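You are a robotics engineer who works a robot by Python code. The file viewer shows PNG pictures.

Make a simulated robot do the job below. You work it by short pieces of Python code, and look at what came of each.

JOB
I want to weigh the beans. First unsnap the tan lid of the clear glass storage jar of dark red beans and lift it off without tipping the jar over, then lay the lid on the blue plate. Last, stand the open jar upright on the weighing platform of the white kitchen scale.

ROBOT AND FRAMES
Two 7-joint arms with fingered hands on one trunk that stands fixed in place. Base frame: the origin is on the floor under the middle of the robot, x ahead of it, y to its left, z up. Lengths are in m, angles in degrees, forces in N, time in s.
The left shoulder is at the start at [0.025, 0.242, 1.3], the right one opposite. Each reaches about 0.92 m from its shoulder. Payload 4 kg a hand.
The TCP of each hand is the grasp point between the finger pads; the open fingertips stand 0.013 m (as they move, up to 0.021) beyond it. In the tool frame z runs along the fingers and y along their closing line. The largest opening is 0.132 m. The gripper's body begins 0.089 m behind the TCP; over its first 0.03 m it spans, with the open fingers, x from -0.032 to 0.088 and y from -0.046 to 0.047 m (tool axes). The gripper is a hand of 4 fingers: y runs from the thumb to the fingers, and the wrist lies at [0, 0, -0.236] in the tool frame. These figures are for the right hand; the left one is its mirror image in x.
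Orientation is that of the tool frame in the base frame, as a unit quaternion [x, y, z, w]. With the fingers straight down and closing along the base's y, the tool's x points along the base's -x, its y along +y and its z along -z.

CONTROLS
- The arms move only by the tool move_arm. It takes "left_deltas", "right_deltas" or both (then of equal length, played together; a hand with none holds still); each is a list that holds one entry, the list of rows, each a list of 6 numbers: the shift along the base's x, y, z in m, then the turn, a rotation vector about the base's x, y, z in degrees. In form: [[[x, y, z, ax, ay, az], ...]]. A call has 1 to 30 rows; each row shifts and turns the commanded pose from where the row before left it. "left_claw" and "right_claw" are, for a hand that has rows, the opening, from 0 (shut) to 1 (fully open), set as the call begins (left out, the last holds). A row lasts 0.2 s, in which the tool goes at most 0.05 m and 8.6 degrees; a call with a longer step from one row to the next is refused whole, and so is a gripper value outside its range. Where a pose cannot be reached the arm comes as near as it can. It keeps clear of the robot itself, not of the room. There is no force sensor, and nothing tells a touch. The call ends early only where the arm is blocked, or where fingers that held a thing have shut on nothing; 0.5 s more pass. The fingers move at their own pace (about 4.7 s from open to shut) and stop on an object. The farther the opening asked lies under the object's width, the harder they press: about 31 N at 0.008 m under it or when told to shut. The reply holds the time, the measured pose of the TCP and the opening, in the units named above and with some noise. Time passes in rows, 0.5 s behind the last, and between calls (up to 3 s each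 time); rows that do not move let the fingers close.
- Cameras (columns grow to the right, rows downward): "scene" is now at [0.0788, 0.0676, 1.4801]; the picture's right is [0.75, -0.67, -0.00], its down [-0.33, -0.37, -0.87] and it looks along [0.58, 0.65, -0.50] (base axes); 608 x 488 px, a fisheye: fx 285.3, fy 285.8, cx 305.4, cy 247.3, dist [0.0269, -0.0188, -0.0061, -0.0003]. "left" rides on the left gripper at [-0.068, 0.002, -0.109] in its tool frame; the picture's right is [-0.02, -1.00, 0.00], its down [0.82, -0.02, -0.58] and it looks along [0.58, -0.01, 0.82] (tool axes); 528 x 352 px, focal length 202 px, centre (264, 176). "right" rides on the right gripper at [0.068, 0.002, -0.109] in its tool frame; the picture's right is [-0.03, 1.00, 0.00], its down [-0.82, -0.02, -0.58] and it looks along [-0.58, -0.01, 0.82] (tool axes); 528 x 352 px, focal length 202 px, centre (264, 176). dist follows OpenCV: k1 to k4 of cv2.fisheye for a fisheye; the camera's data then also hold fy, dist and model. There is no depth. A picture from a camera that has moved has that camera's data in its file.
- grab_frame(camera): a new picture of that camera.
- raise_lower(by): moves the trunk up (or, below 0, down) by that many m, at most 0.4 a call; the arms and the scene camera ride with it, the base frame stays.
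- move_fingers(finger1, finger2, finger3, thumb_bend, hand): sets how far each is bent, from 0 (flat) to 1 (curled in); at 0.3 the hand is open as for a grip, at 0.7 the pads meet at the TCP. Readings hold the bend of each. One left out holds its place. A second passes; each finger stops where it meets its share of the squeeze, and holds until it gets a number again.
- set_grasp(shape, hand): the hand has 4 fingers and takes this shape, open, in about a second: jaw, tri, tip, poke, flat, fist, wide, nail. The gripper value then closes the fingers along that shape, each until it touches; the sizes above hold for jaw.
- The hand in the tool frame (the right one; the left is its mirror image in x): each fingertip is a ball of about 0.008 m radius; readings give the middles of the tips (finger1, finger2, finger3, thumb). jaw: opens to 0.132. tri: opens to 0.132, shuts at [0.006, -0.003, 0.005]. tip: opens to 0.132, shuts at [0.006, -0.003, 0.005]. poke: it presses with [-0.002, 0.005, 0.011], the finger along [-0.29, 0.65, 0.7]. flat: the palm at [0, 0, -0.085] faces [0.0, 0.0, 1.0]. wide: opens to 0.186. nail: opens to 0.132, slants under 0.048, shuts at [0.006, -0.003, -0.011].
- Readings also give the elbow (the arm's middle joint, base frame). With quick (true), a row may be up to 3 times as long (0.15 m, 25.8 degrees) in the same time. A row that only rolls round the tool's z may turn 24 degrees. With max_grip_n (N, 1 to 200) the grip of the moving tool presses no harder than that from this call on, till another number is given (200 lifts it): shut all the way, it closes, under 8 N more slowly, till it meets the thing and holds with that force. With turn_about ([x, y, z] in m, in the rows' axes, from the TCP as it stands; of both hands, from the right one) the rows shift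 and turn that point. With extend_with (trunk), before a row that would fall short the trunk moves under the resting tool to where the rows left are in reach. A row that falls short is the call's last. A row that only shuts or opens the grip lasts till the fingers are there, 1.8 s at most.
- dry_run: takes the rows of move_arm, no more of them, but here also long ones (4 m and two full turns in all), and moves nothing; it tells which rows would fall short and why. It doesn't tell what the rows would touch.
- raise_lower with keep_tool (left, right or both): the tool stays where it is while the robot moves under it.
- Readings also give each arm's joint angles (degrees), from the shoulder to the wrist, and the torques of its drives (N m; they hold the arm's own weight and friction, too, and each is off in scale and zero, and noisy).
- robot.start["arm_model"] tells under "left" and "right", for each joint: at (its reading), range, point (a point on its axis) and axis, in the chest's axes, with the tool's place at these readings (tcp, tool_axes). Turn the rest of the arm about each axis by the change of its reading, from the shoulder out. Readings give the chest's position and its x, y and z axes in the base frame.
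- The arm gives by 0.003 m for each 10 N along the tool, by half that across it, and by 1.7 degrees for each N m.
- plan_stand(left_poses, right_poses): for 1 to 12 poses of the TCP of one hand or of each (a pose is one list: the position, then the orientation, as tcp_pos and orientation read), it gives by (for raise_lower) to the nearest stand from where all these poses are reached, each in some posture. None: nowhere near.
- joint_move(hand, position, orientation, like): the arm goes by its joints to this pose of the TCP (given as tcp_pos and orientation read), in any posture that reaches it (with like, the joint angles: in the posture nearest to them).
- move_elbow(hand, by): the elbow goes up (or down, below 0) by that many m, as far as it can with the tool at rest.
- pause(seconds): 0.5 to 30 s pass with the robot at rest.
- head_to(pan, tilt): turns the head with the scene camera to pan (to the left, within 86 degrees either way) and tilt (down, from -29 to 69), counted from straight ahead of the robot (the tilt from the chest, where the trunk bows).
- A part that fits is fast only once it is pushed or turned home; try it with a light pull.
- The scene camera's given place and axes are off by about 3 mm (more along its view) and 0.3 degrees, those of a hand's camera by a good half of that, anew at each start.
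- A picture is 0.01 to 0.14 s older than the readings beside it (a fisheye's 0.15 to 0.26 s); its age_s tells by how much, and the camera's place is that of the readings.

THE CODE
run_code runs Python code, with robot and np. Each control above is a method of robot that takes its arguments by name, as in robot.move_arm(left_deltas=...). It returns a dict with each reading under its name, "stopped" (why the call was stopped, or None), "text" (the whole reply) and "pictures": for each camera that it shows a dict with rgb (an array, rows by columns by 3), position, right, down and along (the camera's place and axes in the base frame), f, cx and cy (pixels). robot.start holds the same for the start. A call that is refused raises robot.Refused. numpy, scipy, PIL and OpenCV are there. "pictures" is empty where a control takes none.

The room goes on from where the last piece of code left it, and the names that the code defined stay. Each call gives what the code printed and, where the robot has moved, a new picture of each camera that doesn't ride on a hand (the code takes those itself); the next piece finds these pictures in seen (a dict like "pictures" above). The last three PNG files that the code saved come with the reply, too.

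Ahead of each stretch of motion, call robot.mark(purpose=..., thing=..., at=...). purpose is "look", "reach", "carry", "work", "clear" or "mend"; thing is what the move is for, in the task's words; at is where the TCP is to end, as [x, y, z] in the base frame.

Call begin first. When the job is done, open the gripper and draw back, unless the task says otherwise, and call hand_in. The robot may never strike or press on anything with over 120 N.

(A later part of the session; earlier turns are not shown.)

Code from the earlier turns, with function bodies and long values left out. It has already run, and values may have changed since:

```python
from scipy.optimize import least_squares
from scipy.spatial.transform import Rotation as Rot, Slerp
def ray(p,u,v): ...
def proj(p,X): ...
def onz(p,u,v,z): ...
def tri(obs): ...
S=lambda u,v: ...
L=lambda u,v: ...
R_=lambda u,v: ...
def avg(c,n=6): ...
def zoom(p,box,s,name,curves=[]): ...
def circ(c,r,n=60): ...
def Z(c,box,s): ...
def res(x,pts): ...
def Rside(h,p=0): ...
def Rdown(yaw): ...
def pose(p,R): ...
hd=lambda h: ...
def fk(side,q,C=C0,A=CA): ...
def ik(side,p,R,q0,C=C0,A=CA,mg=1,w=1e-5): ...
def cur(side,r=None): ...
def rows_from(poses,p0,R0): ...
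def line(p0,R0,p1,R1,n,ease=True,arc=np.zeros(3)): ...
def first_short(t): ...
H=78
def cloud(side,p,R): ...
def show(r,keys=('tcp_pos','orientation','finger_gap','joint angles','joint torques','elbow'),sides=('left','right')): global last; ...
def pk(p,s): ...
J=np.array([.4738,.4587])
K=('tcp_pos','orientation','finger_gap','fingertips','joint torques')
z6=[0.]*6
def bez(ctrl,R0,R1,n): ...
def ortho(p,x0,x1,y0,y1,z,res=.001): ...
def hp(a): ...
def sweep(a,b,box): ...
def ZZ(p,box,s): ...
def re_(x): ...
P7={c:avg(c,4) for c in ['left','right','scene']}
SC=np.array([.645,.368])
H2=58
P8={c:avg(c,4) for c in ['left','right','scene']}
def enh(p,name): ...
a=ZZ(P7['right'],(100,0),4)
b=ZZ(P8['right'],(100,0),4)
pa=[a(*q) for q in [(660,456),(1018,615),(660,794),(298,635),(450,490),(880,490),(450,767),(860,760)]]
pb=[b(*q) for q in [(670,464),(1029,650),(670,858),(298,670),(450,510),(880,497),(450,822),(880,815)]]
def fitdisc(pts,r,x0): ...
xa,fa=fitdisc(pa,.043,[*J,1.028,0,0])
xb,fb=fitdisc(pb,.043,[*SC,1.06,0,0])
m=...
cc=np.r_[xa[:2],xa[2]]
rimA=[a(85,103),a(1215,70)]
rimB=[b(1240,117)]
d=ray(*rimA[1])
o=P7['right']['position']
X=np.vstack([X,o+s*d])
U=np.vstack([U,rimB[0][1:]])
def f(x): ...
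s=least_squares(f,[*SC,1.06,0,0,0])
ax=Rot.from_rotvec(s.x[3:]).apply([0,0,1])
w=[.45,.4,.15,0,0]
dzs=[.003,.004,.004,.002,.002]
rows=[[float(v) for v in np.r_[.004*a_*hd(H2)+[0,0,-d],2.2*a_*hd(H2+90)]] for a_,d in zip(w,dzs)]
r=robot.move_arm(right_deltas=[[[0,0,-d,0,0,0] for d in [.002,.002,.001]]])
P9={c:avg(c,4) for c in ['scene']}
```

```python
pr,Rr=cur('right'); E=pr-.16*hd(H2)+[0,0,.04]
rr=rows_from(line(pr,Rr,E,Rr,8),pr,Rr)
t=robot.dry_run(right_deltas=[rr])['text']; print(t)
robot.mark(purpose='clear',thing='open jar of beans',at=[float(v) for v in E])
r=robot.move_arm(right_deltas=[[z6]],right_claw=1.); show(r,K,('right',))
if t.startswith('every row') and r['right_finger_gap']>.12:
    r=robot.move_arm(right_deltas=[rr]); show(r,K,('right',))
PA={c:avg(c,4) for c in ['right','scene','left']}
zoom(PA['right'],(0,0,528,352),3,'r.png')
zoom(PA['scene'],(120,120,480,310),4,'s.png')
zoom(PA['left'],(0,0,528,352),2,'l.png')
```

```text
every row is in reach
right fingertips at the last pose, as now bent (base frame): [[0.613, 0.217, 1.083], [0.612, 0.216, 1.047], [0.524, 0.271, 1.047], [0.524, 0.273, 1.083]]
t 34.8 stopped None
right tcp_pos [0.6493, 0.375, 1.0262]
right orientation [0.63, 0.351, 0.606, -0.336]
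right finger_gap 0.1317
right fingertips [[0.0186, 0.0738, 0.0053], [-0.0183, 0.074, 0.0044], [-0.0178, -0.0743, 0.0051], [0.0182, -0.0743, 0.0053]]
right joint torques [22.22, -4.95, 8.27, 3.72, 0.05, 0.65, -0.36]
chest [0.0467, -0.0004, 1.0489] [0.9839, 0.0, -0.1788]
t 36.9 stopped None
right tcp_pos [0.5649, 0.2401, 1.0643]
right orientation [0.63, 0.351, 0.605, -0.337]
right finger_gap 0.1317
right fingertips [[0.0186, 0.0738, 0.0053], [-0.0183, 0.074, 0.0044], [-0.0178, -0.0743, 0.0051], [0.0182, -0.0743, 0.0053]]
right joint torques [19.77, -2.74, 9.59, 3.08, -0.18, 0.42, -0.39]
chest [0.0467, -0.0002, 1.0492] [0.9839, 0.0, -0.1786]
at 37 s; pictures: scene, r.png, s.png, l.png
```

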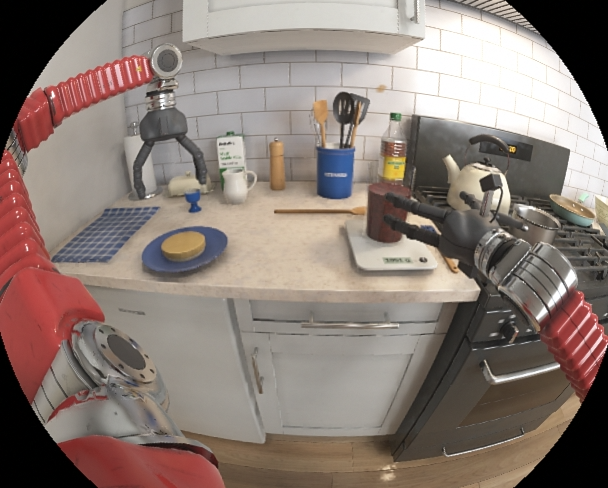

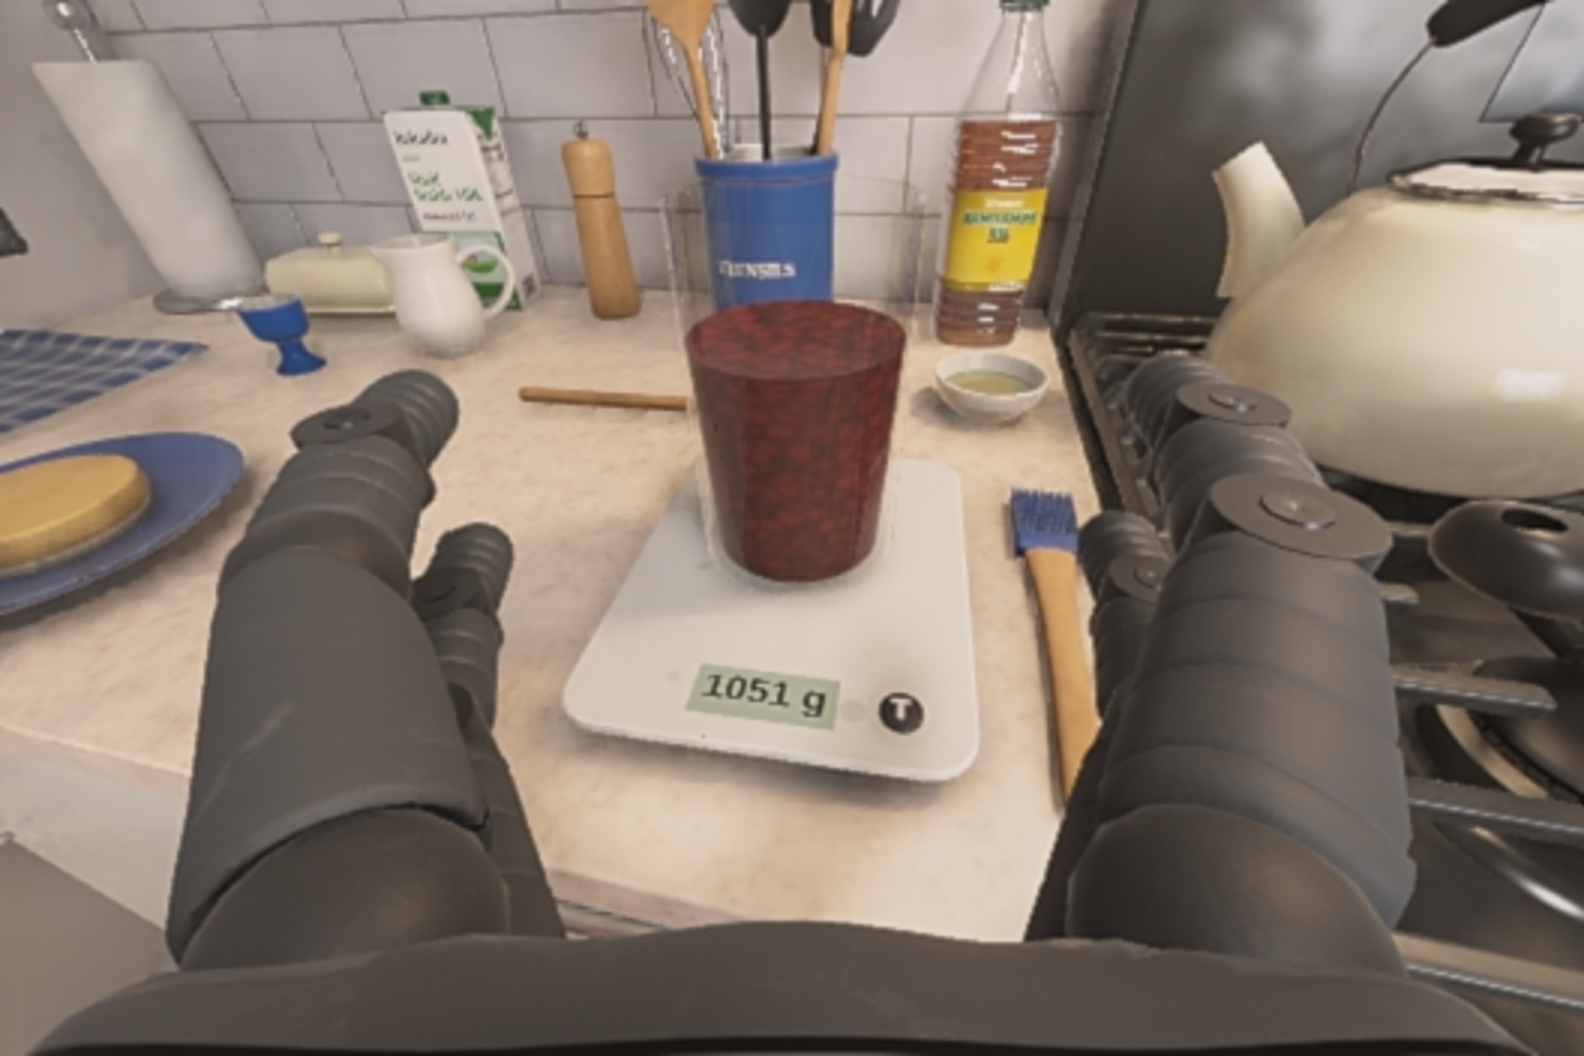

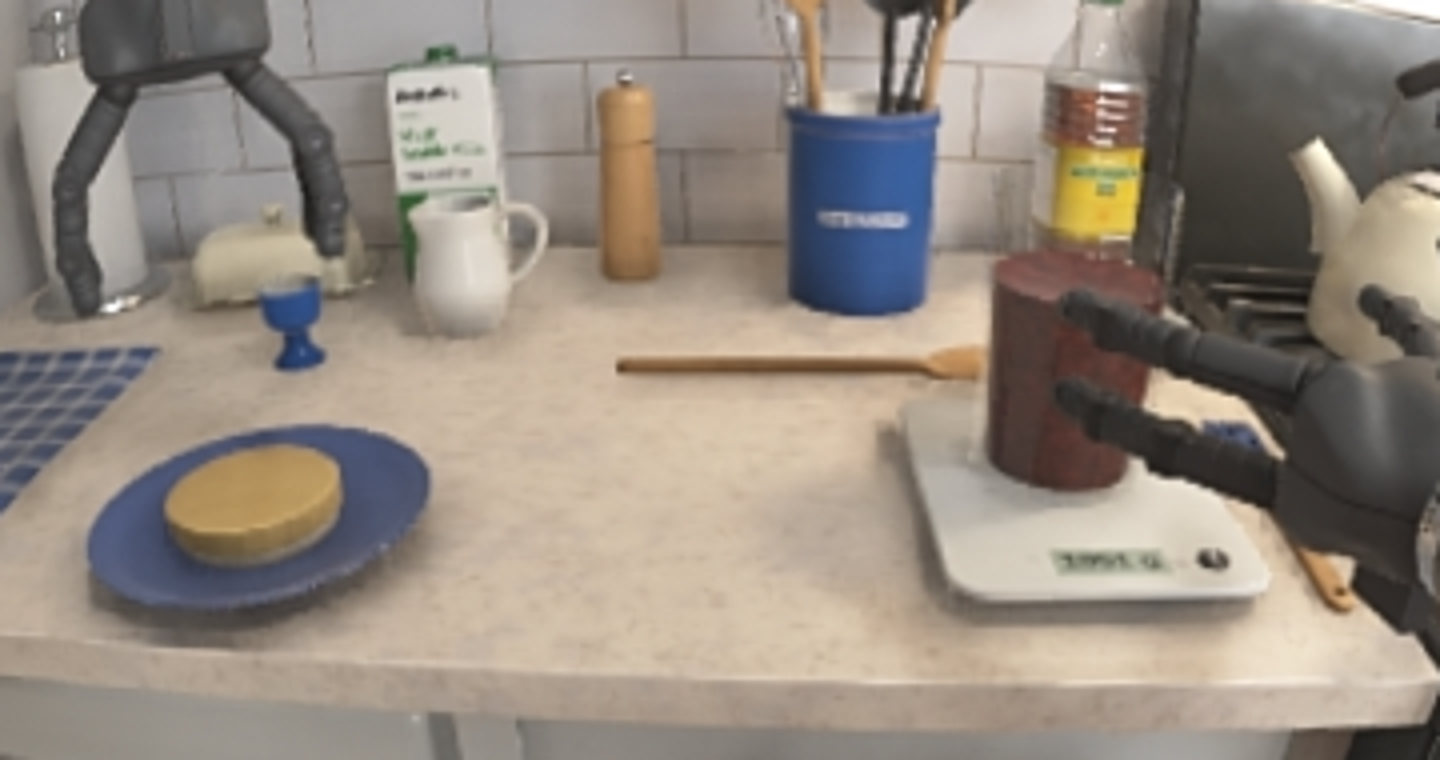

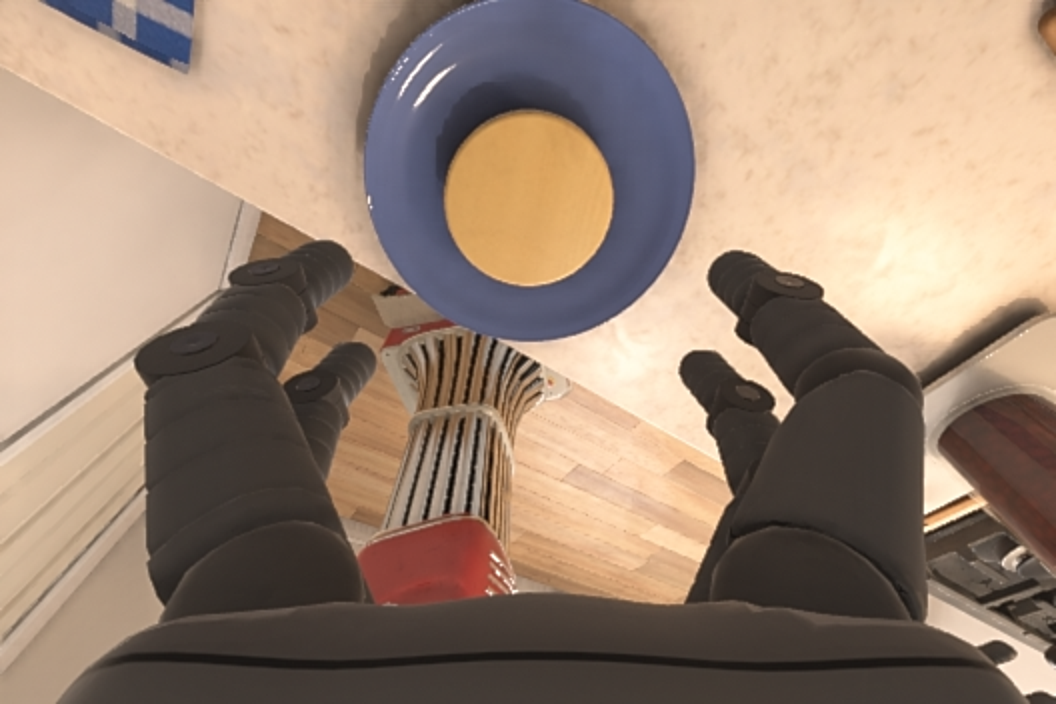

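Request:
hand_in()

```text
Handed in.
```

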